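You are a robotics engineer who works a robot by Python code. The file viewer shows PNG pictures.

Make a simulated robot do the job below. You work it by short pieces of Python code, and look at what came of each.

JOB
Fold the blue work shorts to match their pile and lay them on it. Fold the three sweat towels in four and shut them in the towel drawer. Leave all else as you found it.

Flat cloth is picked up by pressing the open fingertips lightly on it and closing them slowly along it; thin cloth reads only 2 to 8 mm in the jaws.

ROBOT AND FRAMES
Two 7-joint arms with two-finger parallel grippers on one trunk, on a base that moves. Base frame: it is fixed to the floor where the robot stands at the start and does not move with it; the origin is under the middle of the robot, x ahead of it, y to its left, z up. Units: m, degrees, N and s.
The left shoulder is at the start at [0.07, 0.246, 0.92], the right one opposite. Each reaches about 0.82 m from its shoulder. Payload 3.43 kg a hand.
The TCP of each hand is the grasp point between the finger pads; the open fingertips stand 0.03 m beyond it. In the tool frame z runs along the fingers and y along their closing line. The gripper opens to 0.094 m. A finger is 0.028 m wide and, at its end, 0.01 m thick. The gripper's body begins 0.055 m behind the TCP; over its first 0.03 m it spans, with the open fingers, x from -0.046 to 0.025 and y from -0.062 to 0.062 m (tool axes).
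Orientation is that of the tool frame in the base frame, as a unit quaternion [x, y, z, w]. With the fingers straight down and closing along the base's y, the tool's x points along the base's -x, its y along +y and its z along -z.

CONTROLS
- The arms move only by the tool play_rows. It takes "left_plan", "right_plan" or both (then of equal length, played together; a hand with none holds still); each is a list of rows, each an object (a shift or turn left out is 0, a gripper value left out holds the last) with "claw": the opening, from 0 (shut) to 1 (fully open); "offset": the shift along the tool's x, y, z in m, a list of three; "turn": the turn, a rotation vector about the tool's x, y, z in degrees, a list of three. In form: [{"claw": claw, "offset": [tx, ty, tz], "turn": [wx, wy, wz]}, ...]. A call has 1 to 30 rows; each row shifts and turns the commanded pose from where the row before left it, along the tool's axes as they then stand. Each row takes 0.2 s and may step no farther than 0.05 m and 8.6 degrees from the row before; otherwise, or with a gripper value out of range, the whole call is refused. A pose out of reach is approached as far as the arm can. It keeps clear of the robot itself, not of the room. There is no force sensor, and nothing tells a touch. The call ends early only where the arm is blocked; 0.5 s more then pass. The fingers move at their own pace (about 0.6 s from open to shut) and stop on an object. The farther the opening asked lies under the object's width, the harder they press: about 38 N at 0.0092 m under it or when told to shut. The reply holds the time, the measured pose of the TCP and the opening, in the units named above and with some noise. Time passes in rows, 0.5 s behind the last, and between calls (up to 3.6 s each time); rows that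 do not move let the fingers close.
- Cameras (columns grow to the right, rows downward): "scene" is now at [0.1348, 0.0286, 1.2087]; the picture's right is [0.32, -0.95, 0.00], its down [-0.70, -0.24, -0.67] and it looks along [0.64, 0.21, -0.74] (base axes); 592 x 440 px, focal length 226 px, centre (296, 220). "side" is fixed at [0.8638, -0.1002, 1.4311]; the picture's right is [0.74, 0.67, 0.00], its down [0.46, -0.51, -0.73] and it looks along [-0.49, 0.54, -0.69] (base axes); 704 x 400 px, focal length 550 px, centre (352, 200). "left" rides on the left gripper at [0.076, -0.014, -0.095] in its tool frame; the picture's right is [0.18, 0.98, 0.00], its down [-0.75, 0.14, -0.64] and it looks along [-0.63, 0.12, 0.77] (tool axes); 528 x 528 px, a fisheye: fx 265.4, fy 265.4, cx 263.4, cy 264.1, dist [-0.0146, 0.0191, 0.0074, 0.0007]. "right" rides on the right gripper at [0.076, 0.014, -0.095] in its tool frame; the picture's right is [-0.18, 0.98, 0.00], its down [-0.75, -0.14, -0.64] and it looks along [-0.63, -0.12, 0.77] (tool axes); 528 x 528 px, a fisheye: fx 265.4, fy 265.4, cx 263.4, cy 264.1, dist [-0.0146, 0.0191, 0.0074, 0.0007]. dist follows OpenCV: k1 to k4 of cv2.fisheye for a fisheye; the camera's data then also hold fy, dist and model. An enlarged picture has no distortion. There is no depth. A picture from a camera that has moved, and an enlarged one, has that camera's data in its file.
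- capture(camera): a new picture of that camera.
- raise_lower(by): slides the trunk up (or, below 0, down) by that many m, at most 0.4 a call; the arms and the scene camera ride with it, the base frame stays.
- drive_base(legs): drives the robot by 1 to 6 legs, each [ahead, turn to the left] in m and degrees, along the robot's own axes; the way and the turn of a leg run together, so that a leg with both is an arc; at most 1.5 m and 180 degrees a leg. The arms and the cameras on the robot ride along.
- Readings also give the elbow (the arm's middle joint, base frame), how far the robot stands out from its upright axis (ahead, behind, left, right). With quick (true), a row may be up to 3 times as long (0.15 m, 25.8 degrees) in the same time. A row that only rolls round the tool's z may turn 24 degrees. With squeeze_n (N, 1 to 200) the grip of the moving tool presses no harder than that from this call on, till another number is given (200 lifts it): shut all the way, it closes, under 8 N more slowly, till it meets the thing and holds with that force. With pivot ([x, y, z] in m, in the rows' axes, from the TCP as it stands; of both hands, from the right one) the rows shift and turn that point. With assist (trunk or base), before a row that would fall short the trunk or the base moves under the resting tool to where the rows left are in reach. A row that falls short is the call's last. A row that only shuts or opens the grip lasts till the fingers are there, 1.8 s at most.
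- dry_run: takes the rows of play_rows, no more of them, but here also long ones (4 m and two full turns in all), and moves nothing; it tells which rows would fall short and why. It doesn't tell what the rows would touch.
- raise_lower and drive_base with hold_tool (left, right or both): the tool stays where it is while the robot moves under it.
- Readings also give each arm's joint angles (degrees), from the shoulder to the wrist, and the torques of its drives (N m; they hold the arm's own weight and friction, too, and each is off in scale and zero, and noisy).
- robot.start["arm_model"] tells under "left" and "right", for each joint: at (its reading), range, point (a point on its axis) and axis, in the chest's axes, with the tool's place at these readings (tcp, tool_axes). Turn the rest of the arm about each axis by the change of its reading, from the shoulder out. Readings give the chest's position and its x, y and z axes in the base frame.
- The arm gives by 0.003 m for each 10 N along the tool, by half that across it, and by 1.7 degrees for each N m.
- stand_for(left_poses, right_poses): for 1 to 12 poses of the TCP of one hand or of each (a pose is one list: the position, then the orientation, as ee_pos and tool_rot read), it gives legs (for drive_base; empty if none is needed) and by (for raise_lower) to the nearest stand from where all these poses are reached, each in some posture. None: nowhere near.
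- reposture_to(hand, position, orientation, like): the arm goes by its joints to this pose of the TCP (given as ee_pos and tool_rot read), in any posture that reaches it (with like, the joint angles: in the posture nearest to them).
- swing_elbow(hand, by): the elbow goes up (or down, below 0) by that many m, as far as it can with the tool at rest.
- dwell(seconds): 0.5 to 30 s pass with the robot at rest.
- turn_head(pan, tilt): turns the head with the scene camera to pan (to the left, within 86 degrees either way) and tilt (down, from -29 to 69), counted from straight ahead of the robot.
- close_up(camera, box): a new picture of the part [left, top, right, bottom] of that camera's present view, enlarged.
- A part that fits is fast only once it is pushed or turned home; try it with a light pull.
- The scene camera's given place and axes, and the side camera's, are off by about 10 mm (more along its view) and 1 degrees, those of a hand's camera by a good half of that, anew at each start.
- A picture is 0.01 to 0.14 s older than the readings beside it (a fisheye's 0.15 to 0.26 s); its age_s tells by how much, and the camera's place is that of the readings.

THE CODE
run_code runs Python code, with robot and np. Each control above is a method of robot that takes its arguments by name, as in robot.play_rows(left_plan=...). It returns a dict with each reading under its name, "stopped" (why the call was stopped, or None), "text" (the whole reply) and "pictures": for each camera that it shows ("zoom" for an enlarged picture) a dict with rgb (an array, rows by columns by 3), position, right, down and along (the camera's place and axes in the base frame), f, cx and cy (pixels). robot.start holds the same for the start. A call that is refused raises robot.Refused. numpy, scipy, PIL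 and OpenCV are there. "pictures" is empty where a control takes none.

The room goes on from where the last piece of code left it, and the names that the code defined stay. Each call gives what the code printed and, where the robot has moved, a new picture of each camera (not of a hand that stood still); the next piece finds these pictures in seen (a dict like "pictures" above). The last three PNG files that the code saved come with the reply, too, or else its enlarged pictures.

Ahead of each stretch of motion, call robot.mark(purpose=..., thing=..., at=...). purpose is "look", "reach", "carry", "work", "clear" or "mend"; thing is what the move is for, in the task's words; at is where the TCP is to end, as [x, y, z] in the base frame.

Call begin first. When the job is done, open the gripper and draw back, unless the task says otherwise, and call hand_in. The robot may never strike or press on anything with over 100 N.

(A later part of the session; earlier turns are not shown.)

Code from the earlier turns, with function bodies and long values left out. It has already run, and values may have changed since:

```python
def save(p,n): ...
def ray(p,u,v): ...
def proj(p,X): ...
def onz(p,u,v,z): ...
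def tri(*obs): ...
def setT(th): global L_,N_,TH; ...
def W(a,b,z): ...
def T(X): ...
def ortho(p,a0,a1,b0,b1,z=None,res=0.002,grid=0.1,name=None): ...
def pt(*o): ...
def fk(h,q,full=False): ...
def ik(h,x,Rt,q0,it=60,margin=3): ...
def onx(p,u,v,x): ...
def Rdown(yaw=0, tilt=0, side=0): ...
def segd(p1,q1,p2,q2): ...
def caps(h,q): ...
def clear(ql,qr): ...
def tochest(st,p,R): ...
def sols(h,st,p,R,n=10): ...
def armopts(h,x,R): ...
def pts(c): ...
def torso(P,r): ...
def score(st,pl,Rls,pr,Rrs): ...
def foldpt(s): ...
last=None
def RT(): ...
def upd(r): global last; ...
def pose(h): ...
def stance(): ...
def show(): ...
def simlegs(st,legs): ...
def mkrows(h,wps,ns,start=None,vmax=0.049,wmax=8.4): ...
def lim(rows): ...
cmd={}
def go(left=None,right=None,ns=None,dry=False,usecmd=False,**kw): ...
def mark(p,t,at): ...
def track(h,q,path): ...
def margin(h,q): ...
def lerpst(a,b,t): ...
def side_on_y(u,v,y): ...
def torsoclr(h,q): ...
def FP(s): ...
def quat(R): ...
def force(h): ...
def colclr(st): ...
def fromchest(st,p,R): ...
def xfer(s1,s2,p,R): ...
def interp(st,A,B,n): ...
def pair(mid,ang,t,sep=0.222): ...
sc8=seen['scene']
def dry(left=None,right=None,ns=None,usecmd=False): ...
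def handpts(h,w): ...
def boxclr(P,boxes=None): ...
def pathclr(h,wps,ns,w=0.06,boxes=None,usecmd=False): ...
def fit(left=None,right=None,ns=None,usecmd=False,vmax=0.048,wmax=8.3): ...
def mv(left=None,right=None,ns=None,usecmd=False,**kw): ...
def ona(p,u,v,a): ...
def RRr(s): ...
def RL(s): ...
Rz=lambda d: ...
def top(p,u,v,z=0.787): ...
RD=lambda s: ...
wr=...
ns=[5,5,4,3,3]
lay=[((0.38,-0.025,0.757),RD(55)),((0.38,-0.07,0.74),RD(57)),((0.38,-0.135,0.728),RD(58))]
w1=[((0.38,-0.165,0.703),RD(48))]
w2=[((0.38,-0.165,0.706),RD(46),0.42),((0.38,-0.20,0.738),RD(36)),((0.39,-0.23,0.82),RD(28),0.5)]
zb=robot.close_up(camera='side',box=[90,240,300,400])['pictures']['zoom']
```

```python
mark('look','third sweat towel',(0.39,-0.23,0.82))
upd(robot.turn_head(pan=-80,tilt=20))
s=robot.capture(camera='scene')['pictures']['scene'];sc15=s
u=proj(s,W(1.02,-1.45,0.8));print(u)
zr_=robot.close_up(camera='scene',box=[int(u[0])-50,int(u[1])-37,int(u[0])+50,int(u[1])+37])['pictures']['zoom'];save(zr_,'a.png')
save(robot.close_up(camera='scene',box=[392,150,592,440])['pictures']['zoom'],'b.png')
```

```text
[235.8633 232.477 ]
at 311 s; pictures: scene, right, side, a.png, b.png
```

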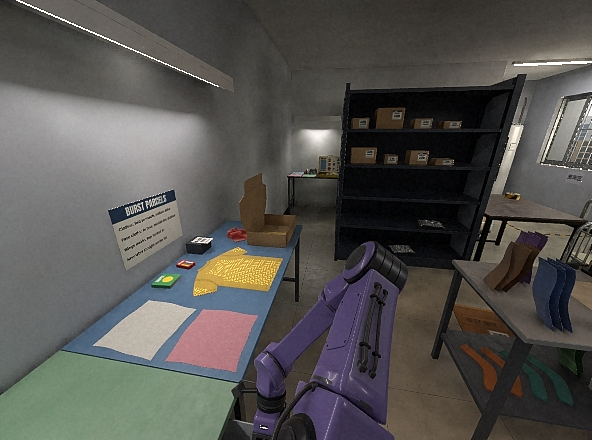

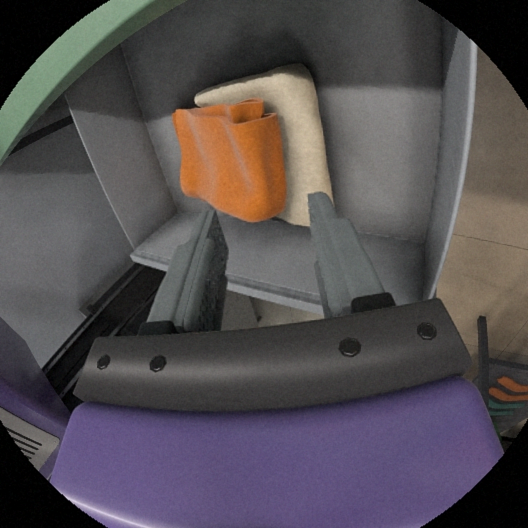

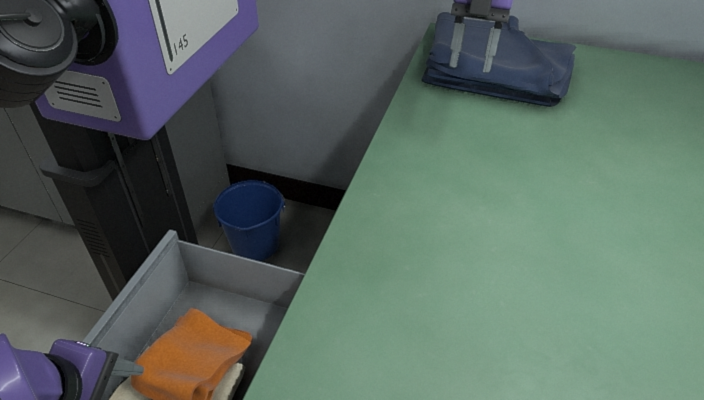

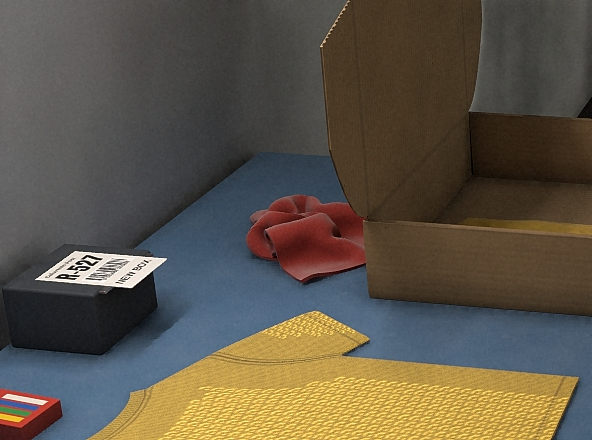

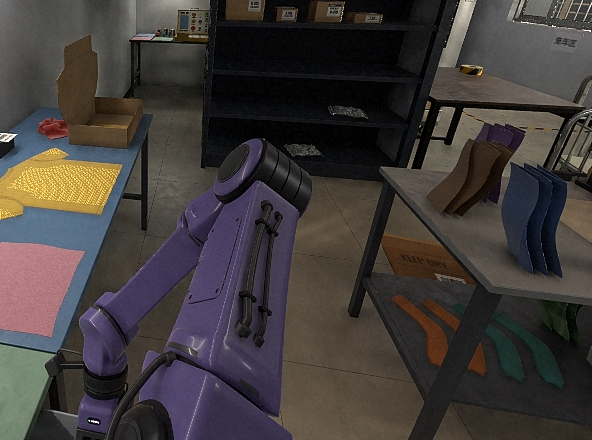

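```python
print('red front corner',T(onz(zr_,304,282,0.783)),'red left',T(onz(zr_,250,250,0.79)),'red top',T(onz(zr_,295,198,0.83)),'red right',T(onz(zr_,365,265,0.783)))
print('box near-back',T(onz(zr_,370,298,0.78)),'table far corner',T(onz(zr_,257,153,0.78)))
s=sc15
print('box',[T(onz(s,u,v,0.78)).round(3) for u,v in [(247,244),(287,247),(295,227)]],'table front end',T(onz(s,302,225,0.78)),'leg',T(onz(s,298,301,0)))
print('trolley legs',[T(onz(s,u,v,0)).round(2) for u,v in [(436,358),(470,440)]],'shelf',[T(onz(s,u,v,0)).round(2) for u,v in [(335,261),(465,268)]])
o,d=ray(zr_,362,218);o=T(o);d=T(d);bb=T(onz(zr_,370,298,0.78))[1]
def onb(p,u,v,b):
    o,d=ray(p,u,v);o=T(o);d=T(d);return o+d*(b-o[1])/d[1]
print('hinge',onb(zr_,362,218,bb),'lid wing',onb(zr_,322,45,bb),'lid top',onb(s,247,178,bb))
u=proj(s,W(1.02,-1.48,0.8));z3=robot.close_up(camera='scene',box=[220,222,256,249])['pictures']['zoom'];save(z3,'a.png')
```

```text
red front corner [ 0.9572 -1.3142  0.783 ] red left [ 1.0578 -1.3771  0.79  ] red top [ 1.0306 -1.4612  0.83  ] red right [ 0.9021 -1.3739  0.783 ]
box near-back [ 0.8638 -1.2923  0.78  ] table far corner [ 1.2242 -1.7406  0.78  ]
box [array([ 0.874, -1.31 ,  0.78 ]), array([ 0.582, -1.313,  0.78 ]), array([ 0.594, -1.693,  0.78 ])] table front end [ 0.5416 -1.7498  0.78  ] leg [ 0.5672 -1.7053  0.    ]
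trolley legs [array([-0.52, -1.28,  0.  ]), array([-0.5, -0.8,  0. ])] shelf [array([ 0.22, -2.54,  0.  ]), array([-1.35, -2.65,  0.  ])]
hinge [ 0.8656 -1.2923  0.8839] lid wing [ 0.8964 -1.2923  1.0923] lid top [ 0.8304 -1.2923  1.2562]
at 311 s; pictures: a.png
```

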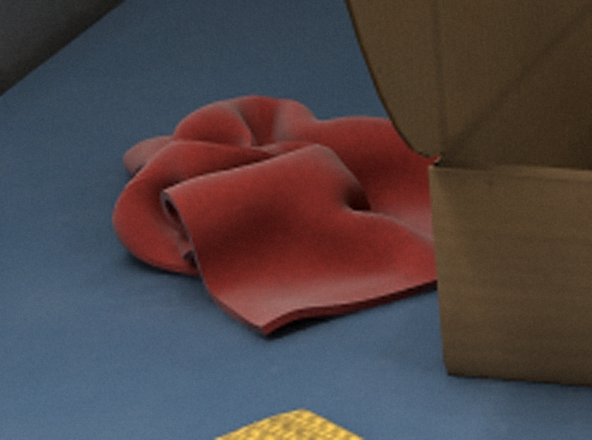

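```python
s=sc15
print('trolley top corners',[[T(onz(s,u,v,z)).round(2) for u,v in [(452,261),(522,340)]] for z in (0.75,0.85)])
print('items',[[T(onz(s,u,v,z)).round(2) for u,v in [(490,287),(545,326)]] for z in (0.75,0.85)])
print('tri',pt((s,452,261),(sc8,510,213)),pt((s,522,340),(sc8,572,303)))
print('printer',[T(onz(zr_,u,v,0.78)).round(3) for u,v in [(12,349),(103,354),(158,308)]],'label',T(onz(zr_,166,259,0.86)))
S6=stance()
legs_out=[[-0.195,0],[0,-89.8],[0.6,0],[0.25,20],[0.38,0],[0.25,35]]
S7=simlegs(S6,legs_out)+(S6[3],);print(np.round(S7,3))
lt=fromchest(S6,np.array([0.34,0.40,-0.11]),Rdown(-55,10));rtv=fromchest(S6,np.array([0.41,-0.2,-0.13]),Rdown(-150,0,-15));print(lt[0],rtv[0])
st=S6
for l in legs_out:
    for t in (0.5,1):
        q=simlegs(st,[[l[0]*t,l[1]*t]])+(S6[3],)
        col=np.array([fromchest(q,np.array([x,y,0]),np.eye(3))[0][:2] for x in (-0.06,-0.21) for y in (-0.135,0.135)])
        print(np.round(q[:3],2),'col amax %.2f b %.2f..%.2f'%(col[:,0].max(),col[:,1].min(),col[:,1].max()),'L',xfer(S6,q,*lt)[0][:2].round(2),'R',xfer(S6,q,*rtv)[0][:2].round(2),'Relb',fromchest(q,np.array([0.15,-0.58,0]),np.eye(3))[0][:2].round(2))
    st=simlegs(st,[l])
```

```text
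trolley top corners [[array([-0.49, -1.36,  0.75]), array([-0.48, -0.74,  0.75])], [array([-0.39, -1.17,  0.85]), array([-0.38, -0.64,  0.85])]]
items [[array([-0.57, -1.1 ,  0.75]), array([-0.63, -0.84,  0.75])], [array([-0.46, -0.94,  0.85]), array([-0.51, -0.72,  0.85])]]
tri (array([-0.3537, -1.0991,  0.8868]), [0.0002, 0.0002]) (array([-0.4948, -0.7498,  0.7397]), [0.0052, 0.0052])
printer [array([ 1.208, -1.103,  0.78 ]), array([ 1.102, -1.11 ,  0.78 ]), array([ 1.1  , -1.224,  0.78 ])] label [ 1.0627 -1.1938  0.86  ]
[  0.333  -1.22  -35.      1.159]
[0.546  0.5752 1.0494] [ 0.6139 -0.025   1.0294]
[ 0.11  0.18 -0.2 ] col amax 0.05 b 0.04..0.31 L [0.45 0.58] R [ 0.52 -0.02] Relb [ 0.26 -0.4 ]
[ 0.01  0.18 -0.2 ] col amax -0.05 b 0.04..0.31 L [0.35 0.58] R [ 0.42 -0.02] Relb [ 0.16 -0.4 ]
[  0.01   0.18 -45.1 ] col amax 0.06 b 0.12..0.42 L [0.53 0.22] R [ 0.16 -0.25] Relb [-0.3  -0.34]
[  0.01   0.18 -90.  ] col amax 0.14 b 0.24..0.39 L [ 0.41 -0.16] R [-0.19 -0.23] Relb [-0.57  0.03]
[  0.01  -0.12 -90.  ] col amax 0.14 b -0.06..0.09 L [ 0.41 -0.46] R [-0.19 -0.53] Relb [-0.57 -0.27]
[  0.01  -0.42 -90.  ] col amax 0.14 b -0.36..-0.21 L [ 0.41 -0.76] R [-0.19 -0.83] Relb [-0.57 -0.57]
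[  0.02  -0.55 -80.  ] col amax 0.14 b -0.51..-0.32 L [ 0.47 -0.81] R [-0.11 -0.99] Relb [-0.52 -0.8 ]
[  0.05  -0.67 -70.  ] col amax 0.16 b -0.66..-0.42 L [ 0.54 -0.85] R [ 0.01 -1.12] Relb [-0.44 -1.01]
[  0.12  -0.85 -70.  ] col amax 0.22 b -0.84..-0.60 L [ 0.61 -1.03] R [ 0.07 -1.3 ] Relb [-0.38 -1.19]
[  0.18  -1.02 -70.  ] col amax 0.29 b -1.01..-0.78 L [ 0.67 -1.21] R [ 0.14 -1.48] Relb [-0.31 -1.36]
[  0.24  -1.13 -52.5 ] col amax 0.31 b -1.17..-0.89 L [ 0.77 -1.16] R [ 0.33 -1.58] Relb [-0.13 -1.61]
[  0.33  -1.22 -35.  ] col amax 0.36 b -1.30..-0.99 L [ 0.84 -1.09] R [ 0.55 -1.62] Relb [ 0.12 -1.78]
at 311 s; pictures: none, as the robot has not moved
```

```python
mark('reach','red sweat towel',(0.957,-1.32,0.81))
mv(left=[((0.63,0.51,1.0),Rdown(-72,18)),(lt[0],lt[1],0.5)],right=[((0.47,-0.27,0.93),Rdown(-170,0,-25)),(rtv[0],rtv[1],0.5)],ns=[5,7]);show()
print(last['stands out'])
assert last['stands out'][3]<0.62 and last['right_elbow'][2]>1.07
upd(robot.drive_base(legs=legs_out));show()
upd(robot.turn_head(pan=20,tilt=42))
```

```text
[array([0.02 , 3.784]), array([0.044, 2.462])] every row is in reach
left at [0.5456 0.576  1.0486] err mm [-0.4  0.8 -0.8] deg 0.3 w 0.0473
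right at [ 0.614  -0.0259  1.0304] err mm [ 0.1 -0.8  1. ] deg 0.5 w 0.0464
t 314.7 stance (np.float64(0.2046), np.float64(0.1764), np.float64(-0.2), 1.1601) out [0.52, 0.27, 0.6, 0.57]
left [0.5456 0.576  1.0486] z-axis [ 0.1  -0.14 -0.98] y-axis [0.82 0.57 0.01] w 0.0473 q [142.1, 110.0, 60.0, 130.6, -33.6, -135.5, 22.6] elbow [0.24 0.71 1.09]
right [ 0.614  -0.0259  1.0304] z-axis [-0.12  0.23 -0.97] y-axis [ 0.47 -0.84 -0.26] w 0.0464 q [72.3, 63.2, 118.8, 119.8, 61.2, 121.6, -13.8] elbow [ 0.43 -0.31  1.13]
[0.52, 0.27, 0.6, 0.57]
t 328.8 stance (np.float64(0.3438), np.float64(-1.2181), np.float64(-34.9), 1.1601) out [0.52, 0.27, 0.6, 0.57]
left [ 0.8495 -1.0852  1.0493] z-axis [ 0.   -0.17 -0.98] y-axis [1. 0. 0.] w 0.0473 q [141.8, 109.7, 60.1, 130.4, -33.4, -135.3, 22.5] elbow [ 0.67 -0.8   1.09]
right [ 0.5621 -1.6188  1.0307] z-axis [ 0.03  0.26 -0.97] y-axis [-0.08 -0.96 -0.26] w 0.0464 q [72.6, 63.3, 118.5, 119.7, 61.4, 121.6, -14.4] elbow [ 0.24 -1.75  1.13]
at 331 s; pictures: scene, right, left, side
```

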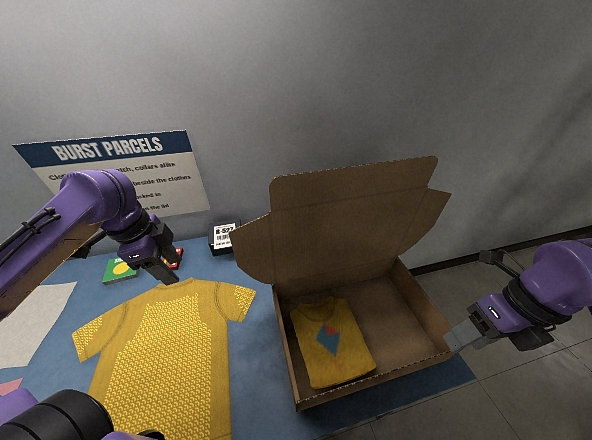

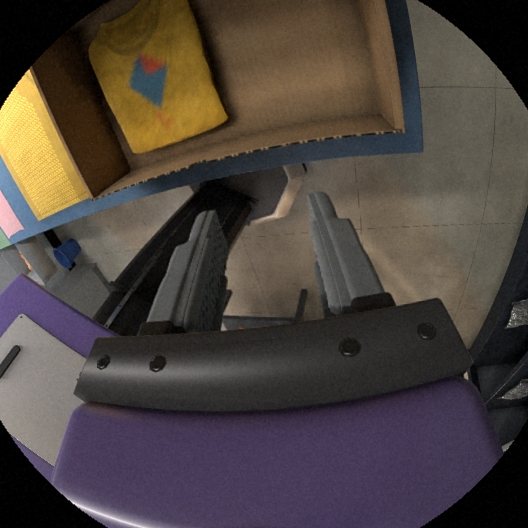

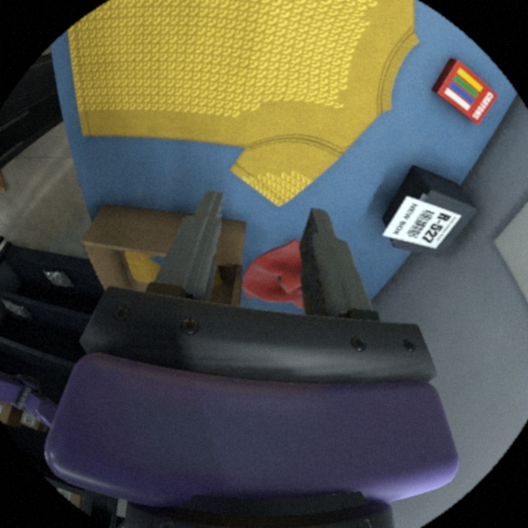

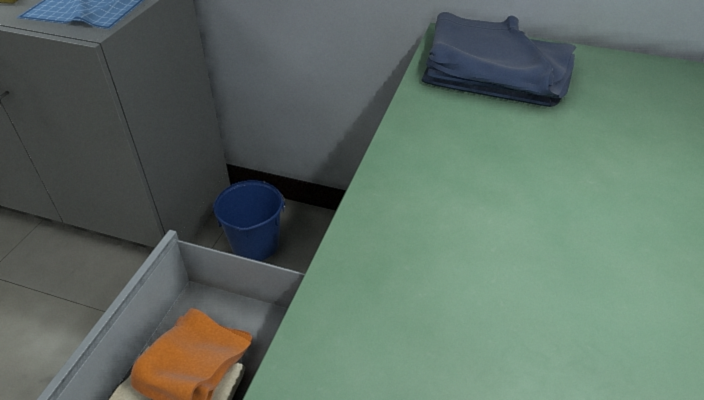

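```python
sc16=seen['scene'];lf16=seen['left']
save(robot.close_up(camera='side',box=[0,0,60,34])['pictures']['zoom'],'a.png')
zl=robot.close_up(camera='left',box=[200,180,400,330])['pictures']['zoom'];save(zl,'b.png')
zs=robot.close_up(camera='scene',box=[190,160,350,320])['pictures']['zoom'];save(zs,'c.png')
print('wing tip',pt((sc16,229,234),(zr_,322,45)),'hinge',pt((sc16,274,284),(zr_,362,218),(lf16,246,222)),'wing low',pt((sc16,237,266),(zr_,331,165)),'lid corner',pt((sc16,270,210),(sc15,246,195)))
print('box floor corner',T(onz(lf16,90,221,0.78)),'corner',pt((lf16,295,240),(zr_,304,282)))
```

```text
wing tip (array([ 0.8556, -1.2156,  1.1094]), [0.0081, 0.0081]) hinge (array([ 0.8561, -1.2798,  0.8608]), [0.0219, 0.0274, 0.0405]) wing low (array([ 0.8603, -1.2124,  0.9791]), [0.002, 0.002]) lid corner (array([ 0.8565, -1.3122,  1.1424]), [0.0033, 0.0033])
box floor corner [ 0.532  -1.3443  0.78  ] corner (array([ 0.9473, -1.3081,  0.7894]), [0.0065, 0.0065])
at 331 s; pictures: a.png, b.png, c.png
```

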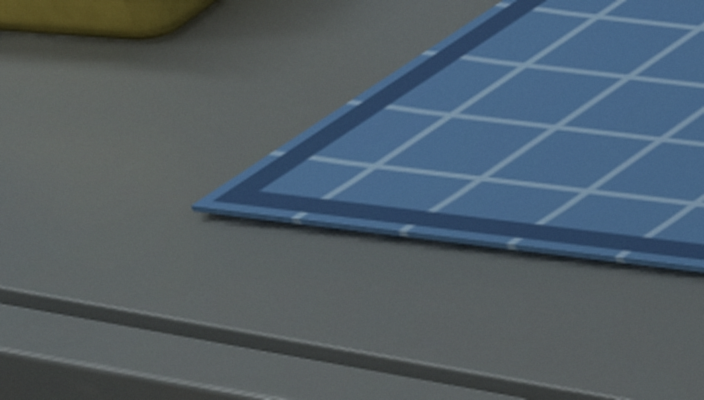

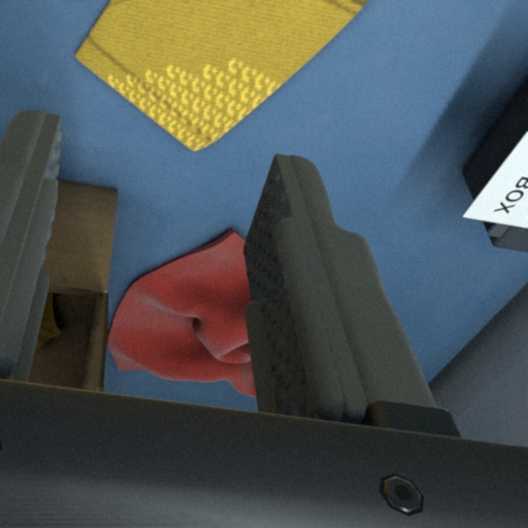

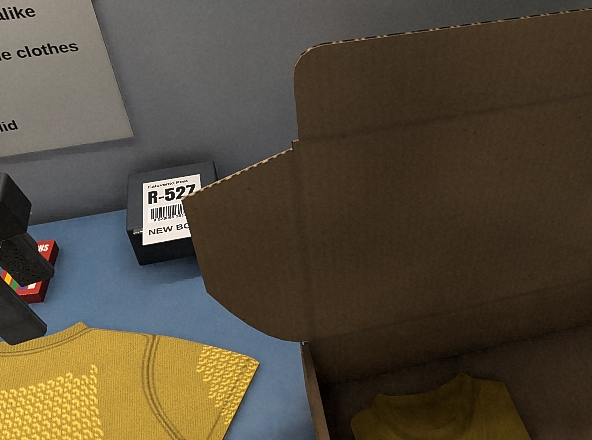

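```python
S7=stance()
BOX2=[((0.513,-1.75,0.755),(1.2,0.91,0.78)),((0.57,-1.70,0.78),(0.87,-1.30,0.888)),((0.848,-1.70,0.88),(0.868,-1.30,1.26)),((0.848,-1.31,0.89),(0.868,-1.208,1.14)),((1.095,-1.23,0.78),(1.2,-1.10,0.865)),((1.045,-1.21,0.855),(1.15,-1.11,0.868))]
def armclr(h,q,st,boxes):
    m=[]
    for a,b,r in caps(h,q)[1:3]:
        P=np.array([fromchest(st,a+(b-a)*t,np.eye(3))[0] for t in np.linspace(0,1,12)]);m.append(boxclr(P,boxes)-r)
    return np.round(m,3)
Rg=Rdown(-97,37);print(Rg[:,2])
tip=np.array([0.955,-1.335,0.783]);gp=tip-Rg@[0.012,0,0.03];pre=gp-0.07*Rg[:,2];print(gp,pre)
wl=[((0.94,-1.12,1.0),Rdown(-94,25)),(pre,Rg,0.5),(gp,)];ns=[5,7,3]
print(pathclr('left',wl,ns,0.05,boxes=BOX2[1:]),pathclr('left',wl,ns,0.05,boxes=BOX2[:1])[-4:])
rows,X,RR=mkrows('left',wl,ns)
for i,(q,e) in enumerate(track('left',last['left_joint angles'],[(S7,x,R) for x,R in zip(X,RR)])):
    if i%3==0: print(i,q.round(0),round(e,4),fromchest(S7,fk('left',q,True)[2][3],np.eye(3))[0].round(2),armclr('left',q,S7,BOX2[1:]))
dry(left=wl,ns=ns)
```

```text
[-0.0733 -0.5973 -0.7986]
[ 0.956  -1.3266  0.8142] [ 0.9612 -1.2848  0.8701]
[0.087 0.086 0.086 0.083 0.079 0.074 0.063 0.046 0.028 0.024 0.027 0.028 0.029 0.028 0.026 0.022] [0.058 0.037 0.015 0.002]
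0 [ 142.  110.   61.  131.  -33. -136.   23.] 0.0 [ 0.67 -0.81  1.09] [0.128 0.078]
3 [ 152.  109.   45.  118.  -44. -119.    2.] 0.0 [ 0.69 -0.82  1.09] [0.13  0.082]
6 [160. 104.  28. 110. -51. -99. -16.] 0.0001 [ 0.71 -0.83  1.1 ] [0.125 0.079]
9 [143.  73.  17. 104. -38. -54. -43.] 0.0 [ 0.76 -0.88  1.22] [0.083 0.044]
12 [115.  60.  34.  94. -26. -38. -60.] 0.0 [ 0.81 -0.94  1.2 ] [0.053 0.04 ]
15 [101.  51.  41.  87. -22. -31. -65.] 0.0 [ 0.83 -0.99  1.17] [0.028 0.035]
[array([0.035, 3.094])] every row is in reach
at 331 s; pictures: scene, side
```

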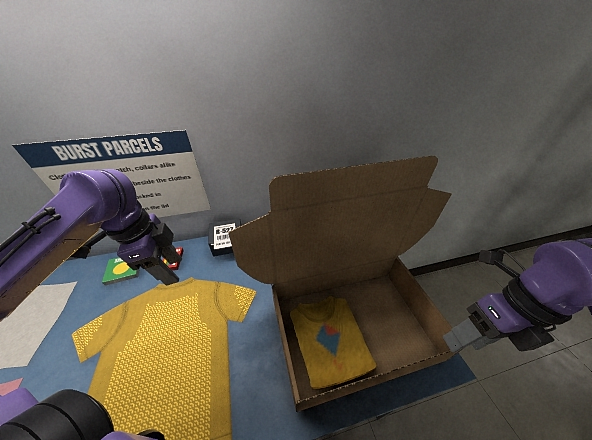

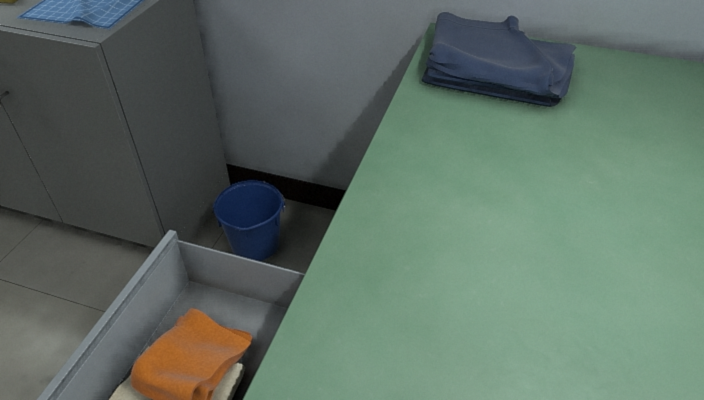

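```python
show()
print(stance())
p=robot.capture(camera='scene')['pictures']['scene']; save(p,'a.png')
p2=robot.capture(camera='left')['pictures']['left']; save(p2,'b.png')
```

```text
t 331.0 stance (np.float64(0.3438), np.float64(-1.2181), np.float64(-34.9), 1.16) out [0.52, 0.27, 0.6, 0.57]
left [ 0.8501 -1.0852  1.049 ] z-axis [ 0.   -0.17 -0.98] y-axis [ 1. -0.  0.] w 0.0473 q [141.8, 109.7, 60.1, 130.4, -33.4, -135.3, 22.5] elbow [ 0.67 -0.8   1.09]
right [ 0.5626 -1.6188  1.0305] z-axis [ 0.03  0.26 -0.97] y-axis [-0.08 -0.96 -0.26] w 0.0464 q [72.6, 63.3, 118.5, 119.7, 61.4, 121.6, -14.4] elbow [ 0.24 -1.75  1.13]
(np.float64(0.3438), np.float64(-1.2181), np.float64(-34.9), 1.16)
at 331 s; pictures: a.png, b.png
```

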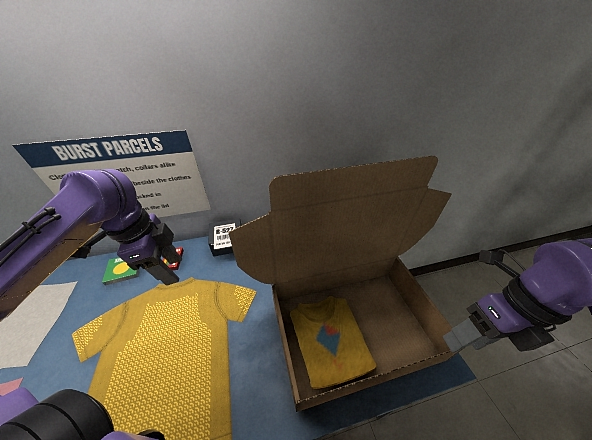

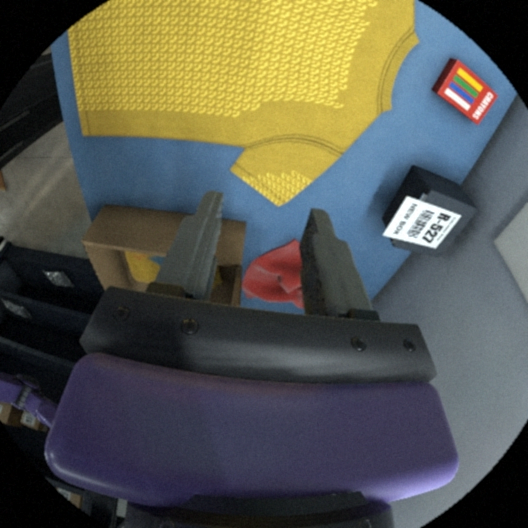

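```python
Rg=Rdown(-97,37);gp=np.array((0.956,-1.327,0.814));pre=np.array((0.961,-1.285,0.870))
wl=[((0.94,-1.12,1.0),Rdown(-94,25)),(pre,Rg,0.5)]
print(pathclr('left',wl,[5,7],0.05,BOX2))
mark('reach','red sweat towel',gp)
r=mv(left=wl,ns=[5,7],usecmd=False)
show()
pL=robot.capture(camera='left')['pictures']['left'];save(pL,'a.png')
```

```text
[0.087 0.086 0.086 0.083 0.079 0.074 0.062 0.043 0.024 0.023 0.025 0.027 0.029]
[array([0.038, 3.094])] every row is in reach
left at [ 0.9616 -1.2844  0.8694] err mm [ 0.6  0.6 -0.6] deg 0.3 w 0.0473
t 333.9 stance (np.float64(0.3438), np.float64(-1.2182), np.float64(-34.9), 1.16) out [0.59, 0.27, 0.57, 0.57]
left [ 0.9616 -1.2844  0.8694] z-axis [-0.07 -0.59 -0.8 ] y-axis [ 0.99 -0.12  0.  ] w 0.0473 q [112.0, 61.4, 38.3, 93.9, -29.4, -39.2, -56.9] elbow [ 0.81 -0.94  1.2 ]
right [ 0.5628 -1.6188  1.0306] z-axis [ 0.03  0.26 -0.97] y-axis [-0.08 -0.96 -0.26] w 0.0464 q [72.6, 63.3, 118.5, 119.7, 61.4, 121.6, -14.4] elbow [ 0.24 -1.75  1.13]
at 334 s; pictures: scene, left, side, a.png
```

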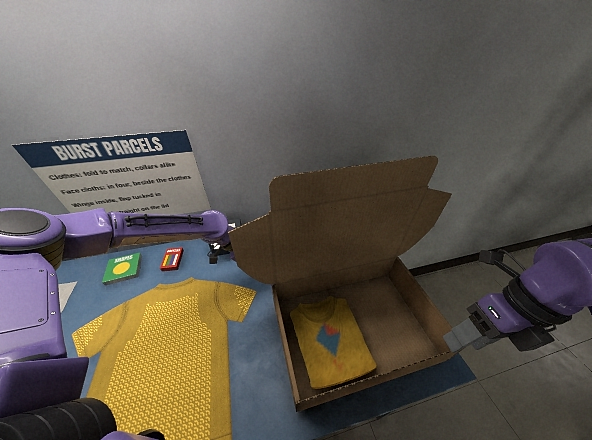

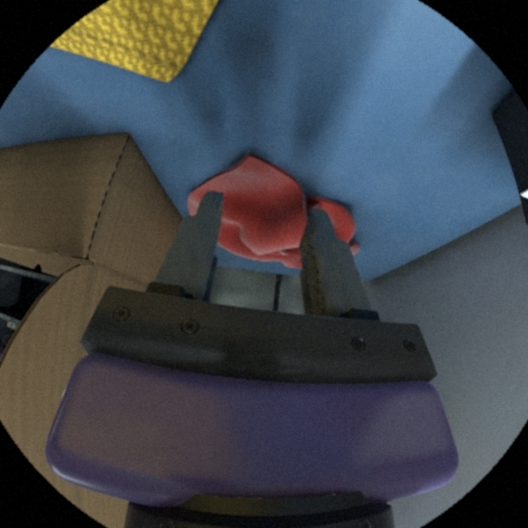

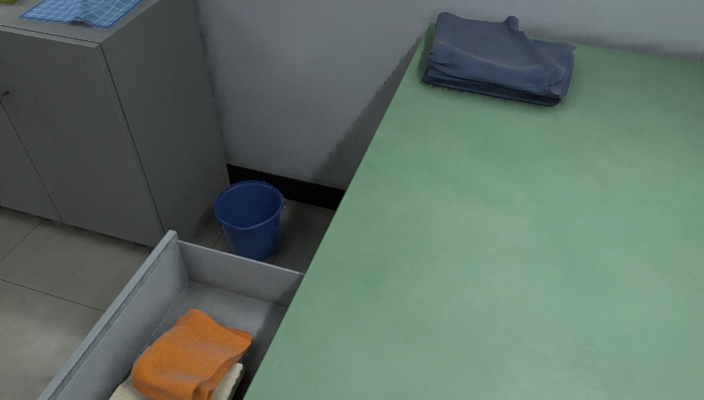

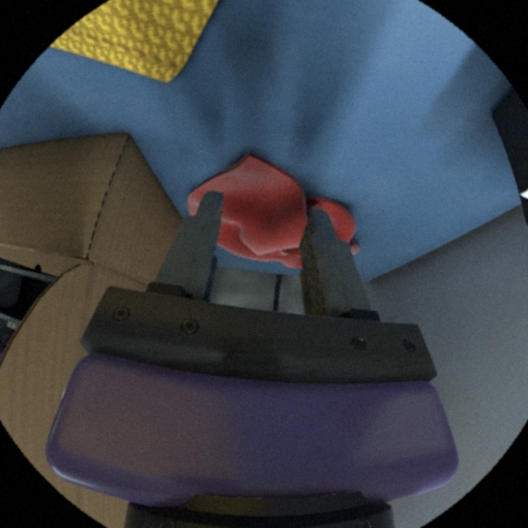

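```python
z=robot.close_up(camera='left',box=[170,120,380,290])['pictures']['zoom'];save(z,'a.png')
print(z['rgb'].shape)
for zz in (0.78,0.785,0.79,0.80): print(zz,T(onz(pL,250,154.5,zz)))
print(pt((pL,250,154.5),(p2,297,239)))
ortho(pL,0.82,1.12,-1.6,-1.22,z=0.785,res=0.0006,grid=0.05,name='b.png')
```

```text
(528, 528, 3)
0.78 [ 0.9434 -1.3253  0.78  ]
0.785 [ 0.9442 -1.3187  0.785 ]
0.79 [ 0.945 -1.312  0.79 ]
0.8 [ 0.9466 -1.2987  0.8   ]
(array([ 0.945 , -1.3083,  0.7919]), [0.0008, 0.0008])
at 334 s; pictures: a.png, b.png
```

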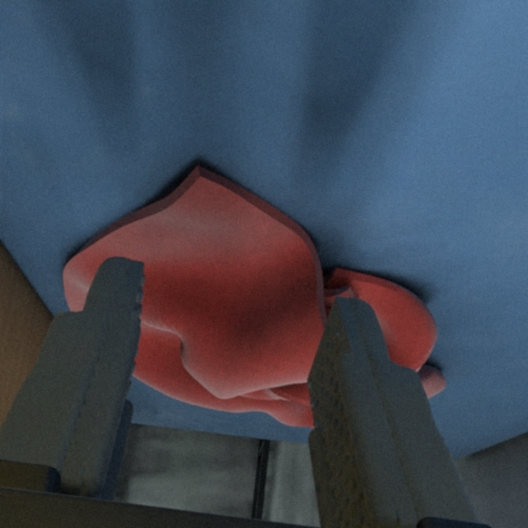

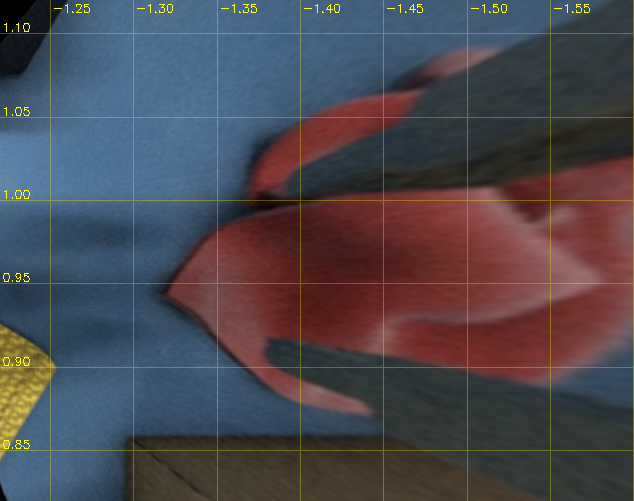

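```python
gp=np.array((0.948,-1.334,0.8135))
wl=[((0.951,-1.326,0.832),Rg,0.55),(gp,),(gp,Rg,0.0),(gp,)]
print(pathclr('left',wl,[3,2,7,2],0.055,BOX2,usecmd=True))
mark('reach','red sweat towel',gp)
r=mv(left=wl,ns=[3,2,7,2],usecmd=True,squeeze_n=20)
show()
z=robot.close_up(camera='left',box=[170,120,380,290])['pictures']['zoom'];save(z,'a.png')
```

```text
[0.029 0.026 0.022 0.019 0.008 0.001 0.001 0.001 0.001 0.001 0.001 0.001 0.001 0.001 0.001]
[array([0.023, 0.   ])] every row is in reach
left at [ 0.9481 -1.3338  0.8131] err mm [ 0.1  0.2 -0.4] deg 0.1 w 0.0049
t 342.9 stance (np.float64(0.3438), np.float64(-1.2182), np.float64(-34.9), 1.16) out [0.6, 0.27, 0.54, 0.57]
left [ 0.9481 -1.3338  0.8131] z-axis [-0.07 -0.6  -0.8 ] y-axis [ 0.99 -0.12  0.  ] w 0.0049 q [99.3, 51.2, 43.4, 87.5, -26.8, -30.2, -61.7] elbow [ 0.83 -0.99  1.17]
right [ 0.5628 -1.619   1.0305] z-axis [ 0.03  0.26 -0.97] y-axis [-0.08 -0.96 -0.26] w 0.0464 q [72.6, 63.3, 118.5, 119.7, 61.4, 121.6, -14.4] elbow [ 0.24 -1.75  1.13]
at 343 s; pictures: scene, left, side, a.png
```

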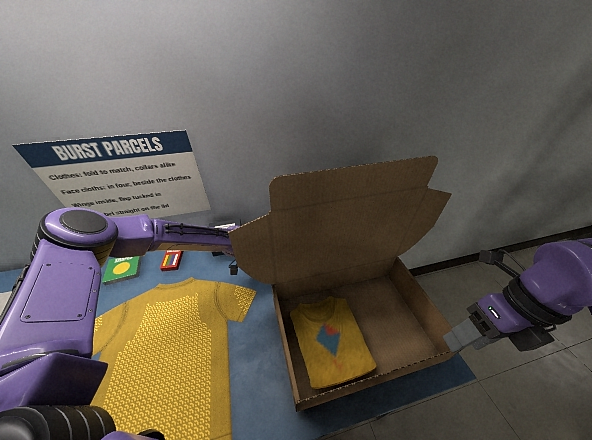

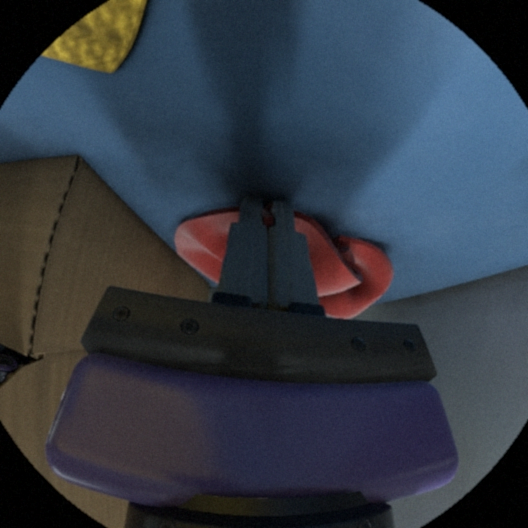

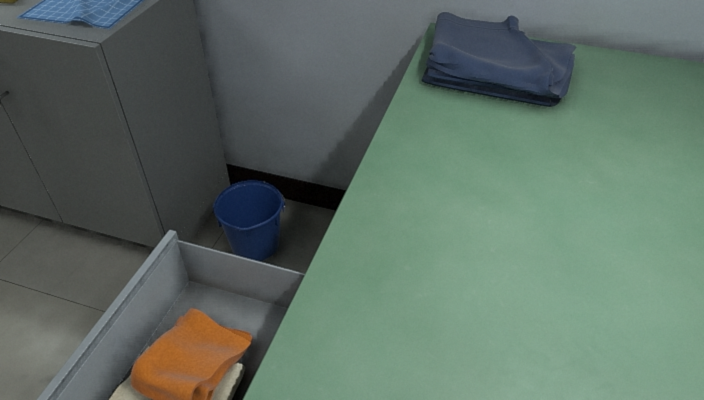

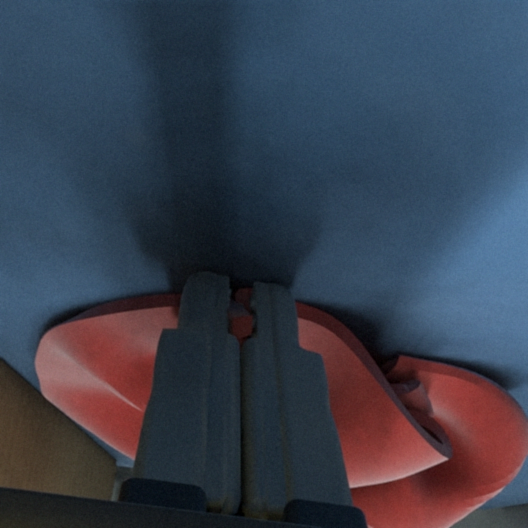

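```python
st=stance()
wl=[((0.958,-1.305,0.875),Rdown(-97,36)),((0.965,-1.245,1.03),Rdown(-96,36)),((0.95,-1.17,1.19),Rdown(-94,34)),((0.87,-1.08,1.25),Rdown(-92,30))]
ns=[4,5,6,5]
ns=fit(wl,None,ns,True);print(ns)
print(pathclr('left',wl,ns,0.01,BOX2,usecmd=True))
rows,X,RR=mkrows('left',wl,ns,start=cmd['left'])
q=np.array(last['left_joints'] if 'left_joints' in last else [99.3, 51.2, 43.4, 87.5, -26.8, -30.2, -61.7])
for (qq,e),x in zip(track('left',q,[(st,x,R) for x,R in zip(X,RR)]),X): print(x.round(3),qq.round(0),round(e,4),armclr('left',qq,st,BOX2))
dry(wl,None,ns,True)
print([k for k in last])
```

```text
[4, 5, 6, 5]
[0.001 0.011 0.021 0.024 0.026 0.028 0.03  0.031 0.032 0.033 0.032 0.037 0.058 0.071 0.07  0.074 0.079 0.088 0.105 0.123 0.136]
[ 0.948 -1.334  0.814] [ 99.  52.  43.  88. -27. -30. -62.] 0.0 [0.02  0.027]
[ 0.95  -1.329  0.824] [102.  53.  42.  89. -27. -31. -60.] 0.0 [0.023 0.028]
[ 0.953 -1.322  0.838] [105.  54.  41.  91. -28. -33. -59.] 0.0 [0.027 0.031]
[ 0.956 -1.314  0.855] [109.  56.  39.  92. -29. -35. -57.] 0.0 [0.033 0.034]
[ 0.958 -1.305  0.875] [113.  58.  37.  94. -29. -38. -54.] 0.0 [0.039 0.036]
[ 0.96  -1.295  0.9  ] [119.  60.  35.  96. -30. -41. -51.] 0.0 [0.046 0.038]
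[ 0.962 -1.283  0.93 ] [126.  63.  33.  98. -31. -46. -48.] 0.0 [0.052 0.04 ]
[ 0.963 -1.271  0.964] [133.  66.  31. 100. -31. -52. -43.] 0.0 [0.06  0.041]
[ 0.965 -1.258  0.999] [140.  69.  29. 101. -31. -58. -39.] 0.0 [0.07  0.042]
[ 0.965 -1.245  1.03 ] [146.  71.  28. 101. -30. -65. -35.] 0.0 [0.084 0.044]
[ 0.965 -1.233  1.06 ] [152.  73.  27. 102. -30. -71. -31.] 0.0 [0.101 0.045]
[ 0.963 -1.221  1.09 ] [158.  75.  27. 101. -28. -77. -26.] 0.0 [0.122 0.05 ]
[ 0.961 -1.209  1.119] [163.  76.  27. 101. -26. -84. -22.] 0.0 [0.145 0.062]
[ 0.958 -1.197  1.147] [162.  78.  33. 100. -25. -92. -16.] 0.0 [0.169 0.078]
[ 0.954 -1.184  1.171] [166.  79.  33.  99. -23. -97. -13.] 0.0 [0.19  0.097]
[ 0.95 -1.17  1.19] [ 166.   80.   38.   98.  -21. -104.   -8.] 0.0 [0.209 0.115]
[ 0.94  -1.152  1.206] [ 165.   83.   43.   99.  -19. -112.   -2.] 0.0 [0.226 0.131]
[ 0.922 -1.131  1.221] [ 165.   87.   50.  101.  -16. -121.    7.] 0.0 [0.243 0.148]
[ 0.901 -1.11   1.233] [ 165.   91.   56.  103.  -11. -131.   17.] 0.0 [0.26  0.166]
[ 0.882 -1.092  1.243] [ 165.   93.   61.  105.   -4. -141.   26.] 0.0001 [0.273 0.183]
[ 0.87 -1.08  1.25] [ 166.   94.   63.  106.    1. -147.   33.] 0.0001 [0.281 0.195]
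[array([0.037, 0.894])] every row is in reach
['stopped', 'text', 'time', 'left_ee_pos', 'left_tool_rot', 'left_grip_width', 'left_joint angles', 'left_joint torques', 'left_elbow', 'right_ee_pos', 'right_tool_rot', 'right_grip_width', 'right_joint angles', 'right_joint torques', 'right_elbow', "left joints allow a turn about the tool's z of", 'trunk travel left (down, up)', 'robot x, y, heading', 'stands out', 'chest position', 'chest axes', 'head pan, tilt', 'pictures']
at 343 s; pictures: scene, side
```

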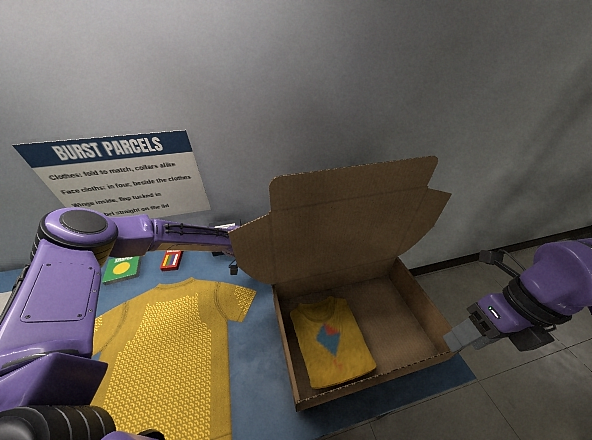

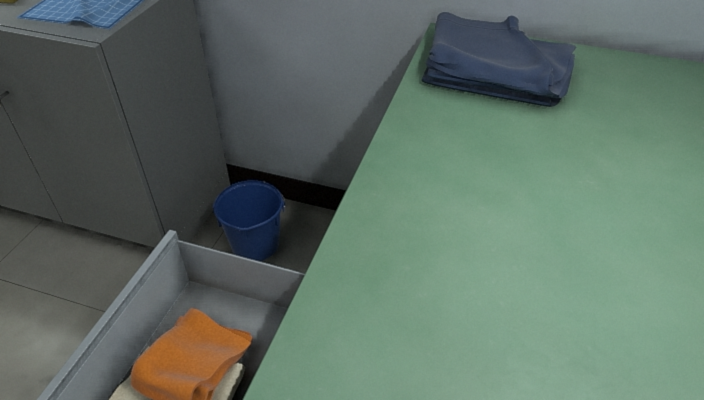

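```python
wl=[((0.960,-1.308,0.875),Rdown(-97,36)),((0.972,-1.268,1.04),Rdown(-96,38)),((0.972,-1.23,1.21),Rdown(-94,40)),((0.94,-1.14,1.255),Rdown(-93,36)),((0.86,-1.08,1.26),Rdown(-92,32))]
ns=fit(wl,None,[4,5,6,4,4],True);print(ns)
print(pathclr('left',wl,ns,0.01,BOX2,usecmd=True))
rows,X,RR=mkrows('left',wl,ns,start=cmd['left'])
tr=track('left',np.array(last['left_joint angles']),[(st,x,R) for x,R in zip(X,RR)])
cl=np.array([armclr('left',qq,st,BOX2) for qq,e in tr]);print(cl.min(0),max(e for _,e in tr),tr[-1][0].round(0))
if cl.min()>0.015:
    mark('carry','red sweat towel',(0.86,-1.08,1.26))
    r=mv(left=wl,ns=ns,usecmd=True)
    show()
```

```text
[4, 5, 6, 4, 4]
[0.001 0.011 0.021 0.025 0.028 0.031 0.034 0.037 0.039 0.04  0.04  0.047 0.053 0.071 0.077 0.087 0.101 0.104 0.11  0.118 0.122 0.128 0.136 0.143]
[0.02  0.027] 5.6554890695048886e-05 [ 166.   95.   65.  107.    3. -147.   35.]
[array([0.038, 1.031])] every row is in reach
left at [ 0.8599 -1.0795  1.2596] err mm [-0.1  0.5 -0.4] deg 0.2 w 0.0049
t 348.0 stance (np.float64(0.3439), np.float64(-1.2182), np.float64(-34.9), 1.1607) out [0.52, 0.27, 0.6, 0.57]
left [ 0.8599 -1.0795  1.2596] z-axis [-0.02 -0.53 -0.85] y-axis [ 1.   -0.03 -0.  ] w 0.0049 q [150.5, 94.2, 79.6, 106.8, 1.6, -144.4, 31.6] elbow [ 0.71 -0.82  1.16]
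right [ 0.5627 -1.6188  1.0305] z-axis [ 0.03  0.26 -0.97] y-axis [-0.08 -0.96 -0.26] w 0.0464 q [72.1, 63.2, 119.0, 119.7, 61.2, 121.7, -14.5] elbow [ 0.24 -1.75  1.13]
at 348 s; pictures: scene, left, side
```

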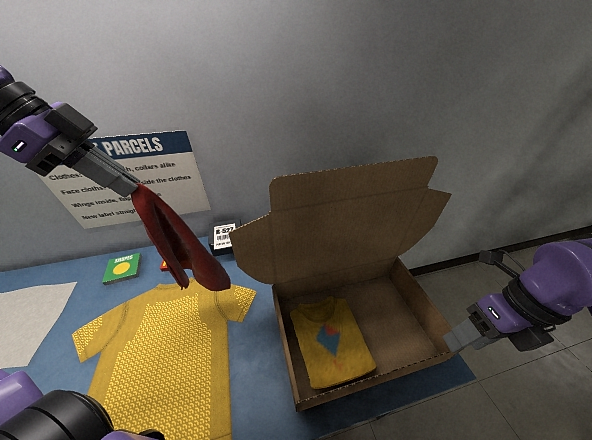

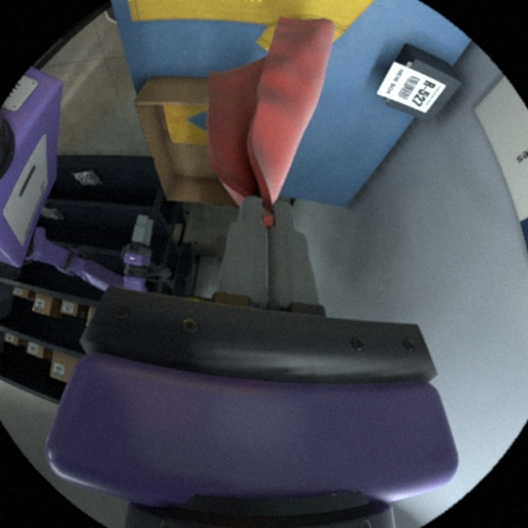

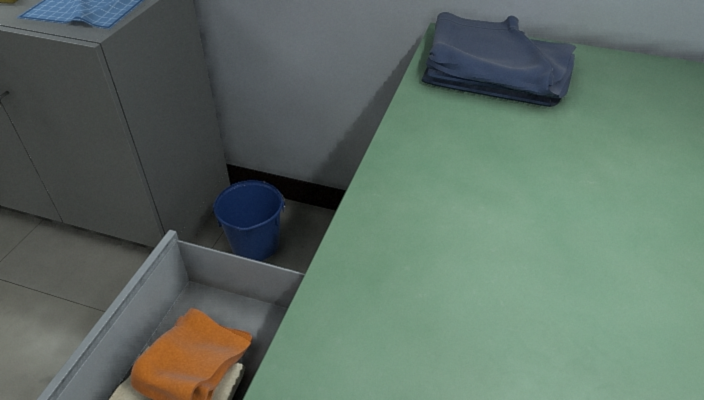

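```python
zs=robot.close_up(camera='scene',box=[100,160,270,310])['pictures']['zoom'];save(zs,'a.png')
zl=robot.close_up(camera='left',box=[170,0,390,240])['pictures']['zoom'];save(zl,'b.png')
print(zs['rgb'].shape,zl['rgb'].shape)
legs_back=[[-0.25,-35],[-0.38,0],[-0.25,-20],[-0.6,0],[0,89.8],[0.195,0]]
st=stance()
for i in range(1,7):
    s=simlegs(st,legs_back[:i]);s4=(*s,1.16)
    print(np.round(s,3),'L',xfer(st,s4,*pose('left'))[0].round(3),'R',xfer(st,s4,*pose('right'))[0].round(3))
```

```text
(440, 592, 3) (528, 528, 3)
[  0.194  -1.023 -69.9  ] L [ 0.696 -1.206  1.259] R [ 0.143 -1.477  1.03 ]
[  0.063  -0.666 -69.9  ] L [ 0.565 -0.849  1.259] R [ 0.013 -1.12   1.03 ]
[  0.02   -0.421 -89.9  ] L [ 0.429 -0.765  1.259] R [-0.183 -0.83   1.03 ]
[  0.018   0.179 -89.9  ] L [ 0.428 -0.165  1.259] R [-0.184 -0.23   1.03 ]
[ 0.018  0.179 -0.1  ] L [0.363 0.587 1.259] R [ 0.427 -0.026  1.03 ]
[ 0.213  0.178 -0.1  ] L [0.558 0.587 1.259] R [ 0.622 -0.026  1.03 ]
at 354 s; pictures: a.png, b.png
```

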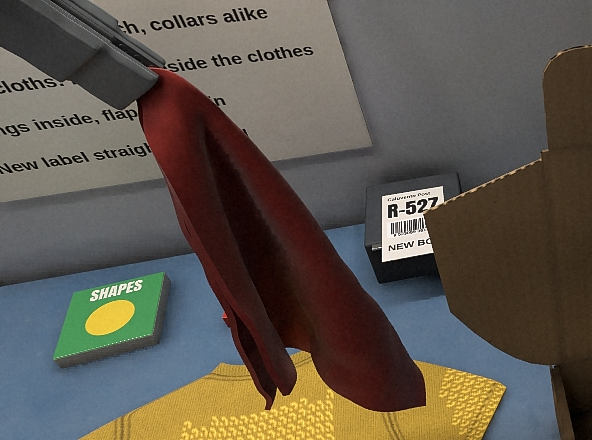

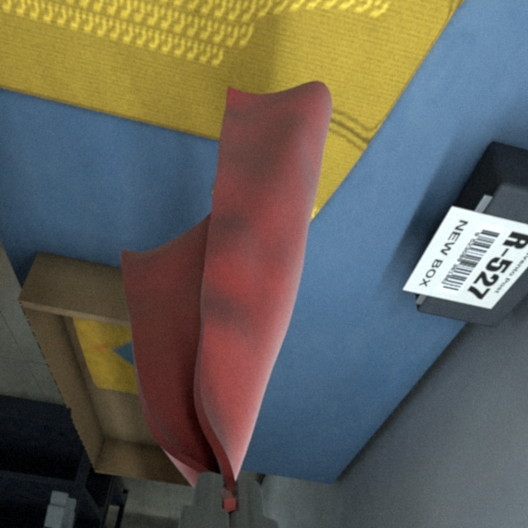

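```python
for nm,(u,v) in {'A':(229,87),'B':(122,252)}.items():
    for uv in [(270,408),(290,393),(425,405),(222,313)]:
        print(nm,uv,pt((zl,u,v),(zs,*uv)))
pics={k:v for k,v in globals().items() if isinstance(v,dict) and 'rgb' in v}
for k,v in pics.items(): print(k,v['rgb'].shape,T(np.array(v['position'])).round(2),round(v['f']))
import os;print(os.getcwd(),os.listdir('.'))
save(robot.start['pictures']['scene'],'a.png');save(robot.start['pictures']['side'],'b.png')
```

```text
A (270, 408) (array([ 0.8264, -1.0657,  0.9503]), [0.0089, 0.0089])
A (290, 393) (array([ 0.8322, -1.0734,  0.9466]), [0.0002, 0.0002])
A (425, 405) (array([ 0.844 , -1.1384,  0.8257]), [0.0322, 0.0322])
A (222, 313) (array([ 0.8419, -1.0493,  1.0444]), [0.0072, 0.0072])
B (270, 408) (array([ 0.7669, -1.1078,  1.0454]), [0.014, 0.014])
B (290, 393) (array([ 0.7709, -1.1147,  1.0431]), [0.007, 0.007])
B (425, 405) (array([ 0.7634, -1.177 ,  0.9728]), [0.0157, 0.0157])
B (222, 313) (array([ 0.7936, -1.0844,  1.1039]), [0.0009, 0.0009])
sc (440, 592, 3) [ 0.13 -0.03  1.21] 226
sd (400, 704, 3) [ 0.75 -0.44  1.43] 550
lf (528, 528, 3) [0.46 0.27 1.12] 265
rt (528, 528, 3) [ 0.34 -0.09  1.11] 265
sc1 (440, 592, 3) [ 0.15 -0.02  1.25] 226
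p (440, 592, 3) [ 0.48 -1.27  1.46] 226
zs (440, 592, 3) [ 0.48 -1.27  1.46] 663
zl (528, 528, 3) [ 0.85 -0.97  1.3 ] 331
zd (400, 704, 3) [ 0.75 -0.44  1.43] 1691
z (528, 528, 3) [ 0.95 -1.22  0.84] 561
rt1 (528, 528, 3) [0.46 0.36 1.3 ] 265
lf1 (528, 528, 3) [0.12 0.51 1.31] 265
sd2 (400, 704, 3) [ 0.75 -0.44  1.43] 550
lf2 (528, 528, 3) [0.45 0.54 0.93] 265
rt2 (528, 528, 3) [0.87 0.43 0.91] 265
rt5 (528, 528, 3) [ 0.88 -0.    1.18] 265
sc5 (440, 592, 3) [0.51 0.28 1.39] 226
zt5 (528, 528, 3) [ 0.88 -0.    1.18] 248
za (528, 528, 3) [0.68 0.19 1.34] 428
zb (400, 704, 3) [ 0.75 -0.44  1.43] 1374
zc (440, 592, 3) [0.33 0.16 1.44] 663
lf6 (528, 528, 3) [0.51 0.73 1.2 ] 265
rt6 (528, 528, 3) [0.82 0.81 1.23] 265
rt7 (528, 528, 3) [0.84 0.51 1.06] 265
lf7 (528, 528, 3) [0.51 0.45 1.01] 265
sc8 (440, 592, 3) [0.29 0.08 1.47] 226
lf8 (528, 528, 3) [0.44 0.16 1.03] 265
rt8 (528, 528, 3) [ 0.64 -0.06  1.08] 265
zh (440, 592, 3) [0.29 0.08 1.47] 829
rt9 (528, 528, 3) [ 0.36 -0.05  0.77] 265
sc10 (440, 592, 3) [0.31 0.12 1.44] 226
lf10 (528, 528, 3) [0.44 0.16 1.03] 265
z2 (440, 592, 3) [0.31 0.12 1.44] 994
rt11 (528, 528, 3) [ 0.2  -0.27  0.93] 265
sc11 (440, 592, 3) [0.31 0.12 1.44] 226
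zp (440, 592, 3) [0.31 0.12 1.44] 892
sc12 (440, 592, 3) [0.26 0.28 1.48] 226
zk (440, 592, 3) [0.26 0.28 1.48] 710
r13 (528, 528, 3) [ 0.86 -0.12  1.01] 265
s13 (440, 592, 3) [0.33 0.16 1.44] 226
lc (528, 528, 3) [0.54 0.47 1.06] 265
sdd (400, 704, 3) [ 0.75 -0.44  1.43] 550
scc (440, 592, 3) [0.34 0.16 1.44] 226
rr (528, 528, 3) [ 0.46 -0.28  0.88] 265
zr (528, 528, 3) [ 0.46 -0.1   0.84] 341
sd_ (400, 704, 3) [ 0.75 -0.44  1.43] 550
zo (440, 592, 3) [0.33 0.16 1.44] 1198
zs_ (400, 704, 3) [ 0.75 -0.44  1.43] 1374
zq (528, 528, 3) [ 0.46 -0.28  0.88] 508
r14 (528, 528, 3) [ 0.74 -0.14  0.98] 265
sc15 (440, 592, 3) [0.27 0.07 1.5 ] 226
zr_ (440, 592, 3) [0.27 0.07 1.5 ] 1338
z3 (440, 592, 3) [0.27 0.07 1.5 ] 3616
sc16 (440, 592, 3) [ 0.48 -1.27  1.46] 226
lf16 (528, 528, 3) [ 0.84 -0.99  1.13] 265
p2 (528, 528, 3) [ 0.84 -0.99  1.13] 265
pL (528, 528, 3) [ 0.96 -1.17  0.9 ] 265
/workdir/runs/start0 ['now.json', '.link', '.new', 'a.png', '.mark', 'c.png', '.shown', 'printed.txt', 'pics', 'b.png']
at 354 s; pictures: a.png, b.png
```

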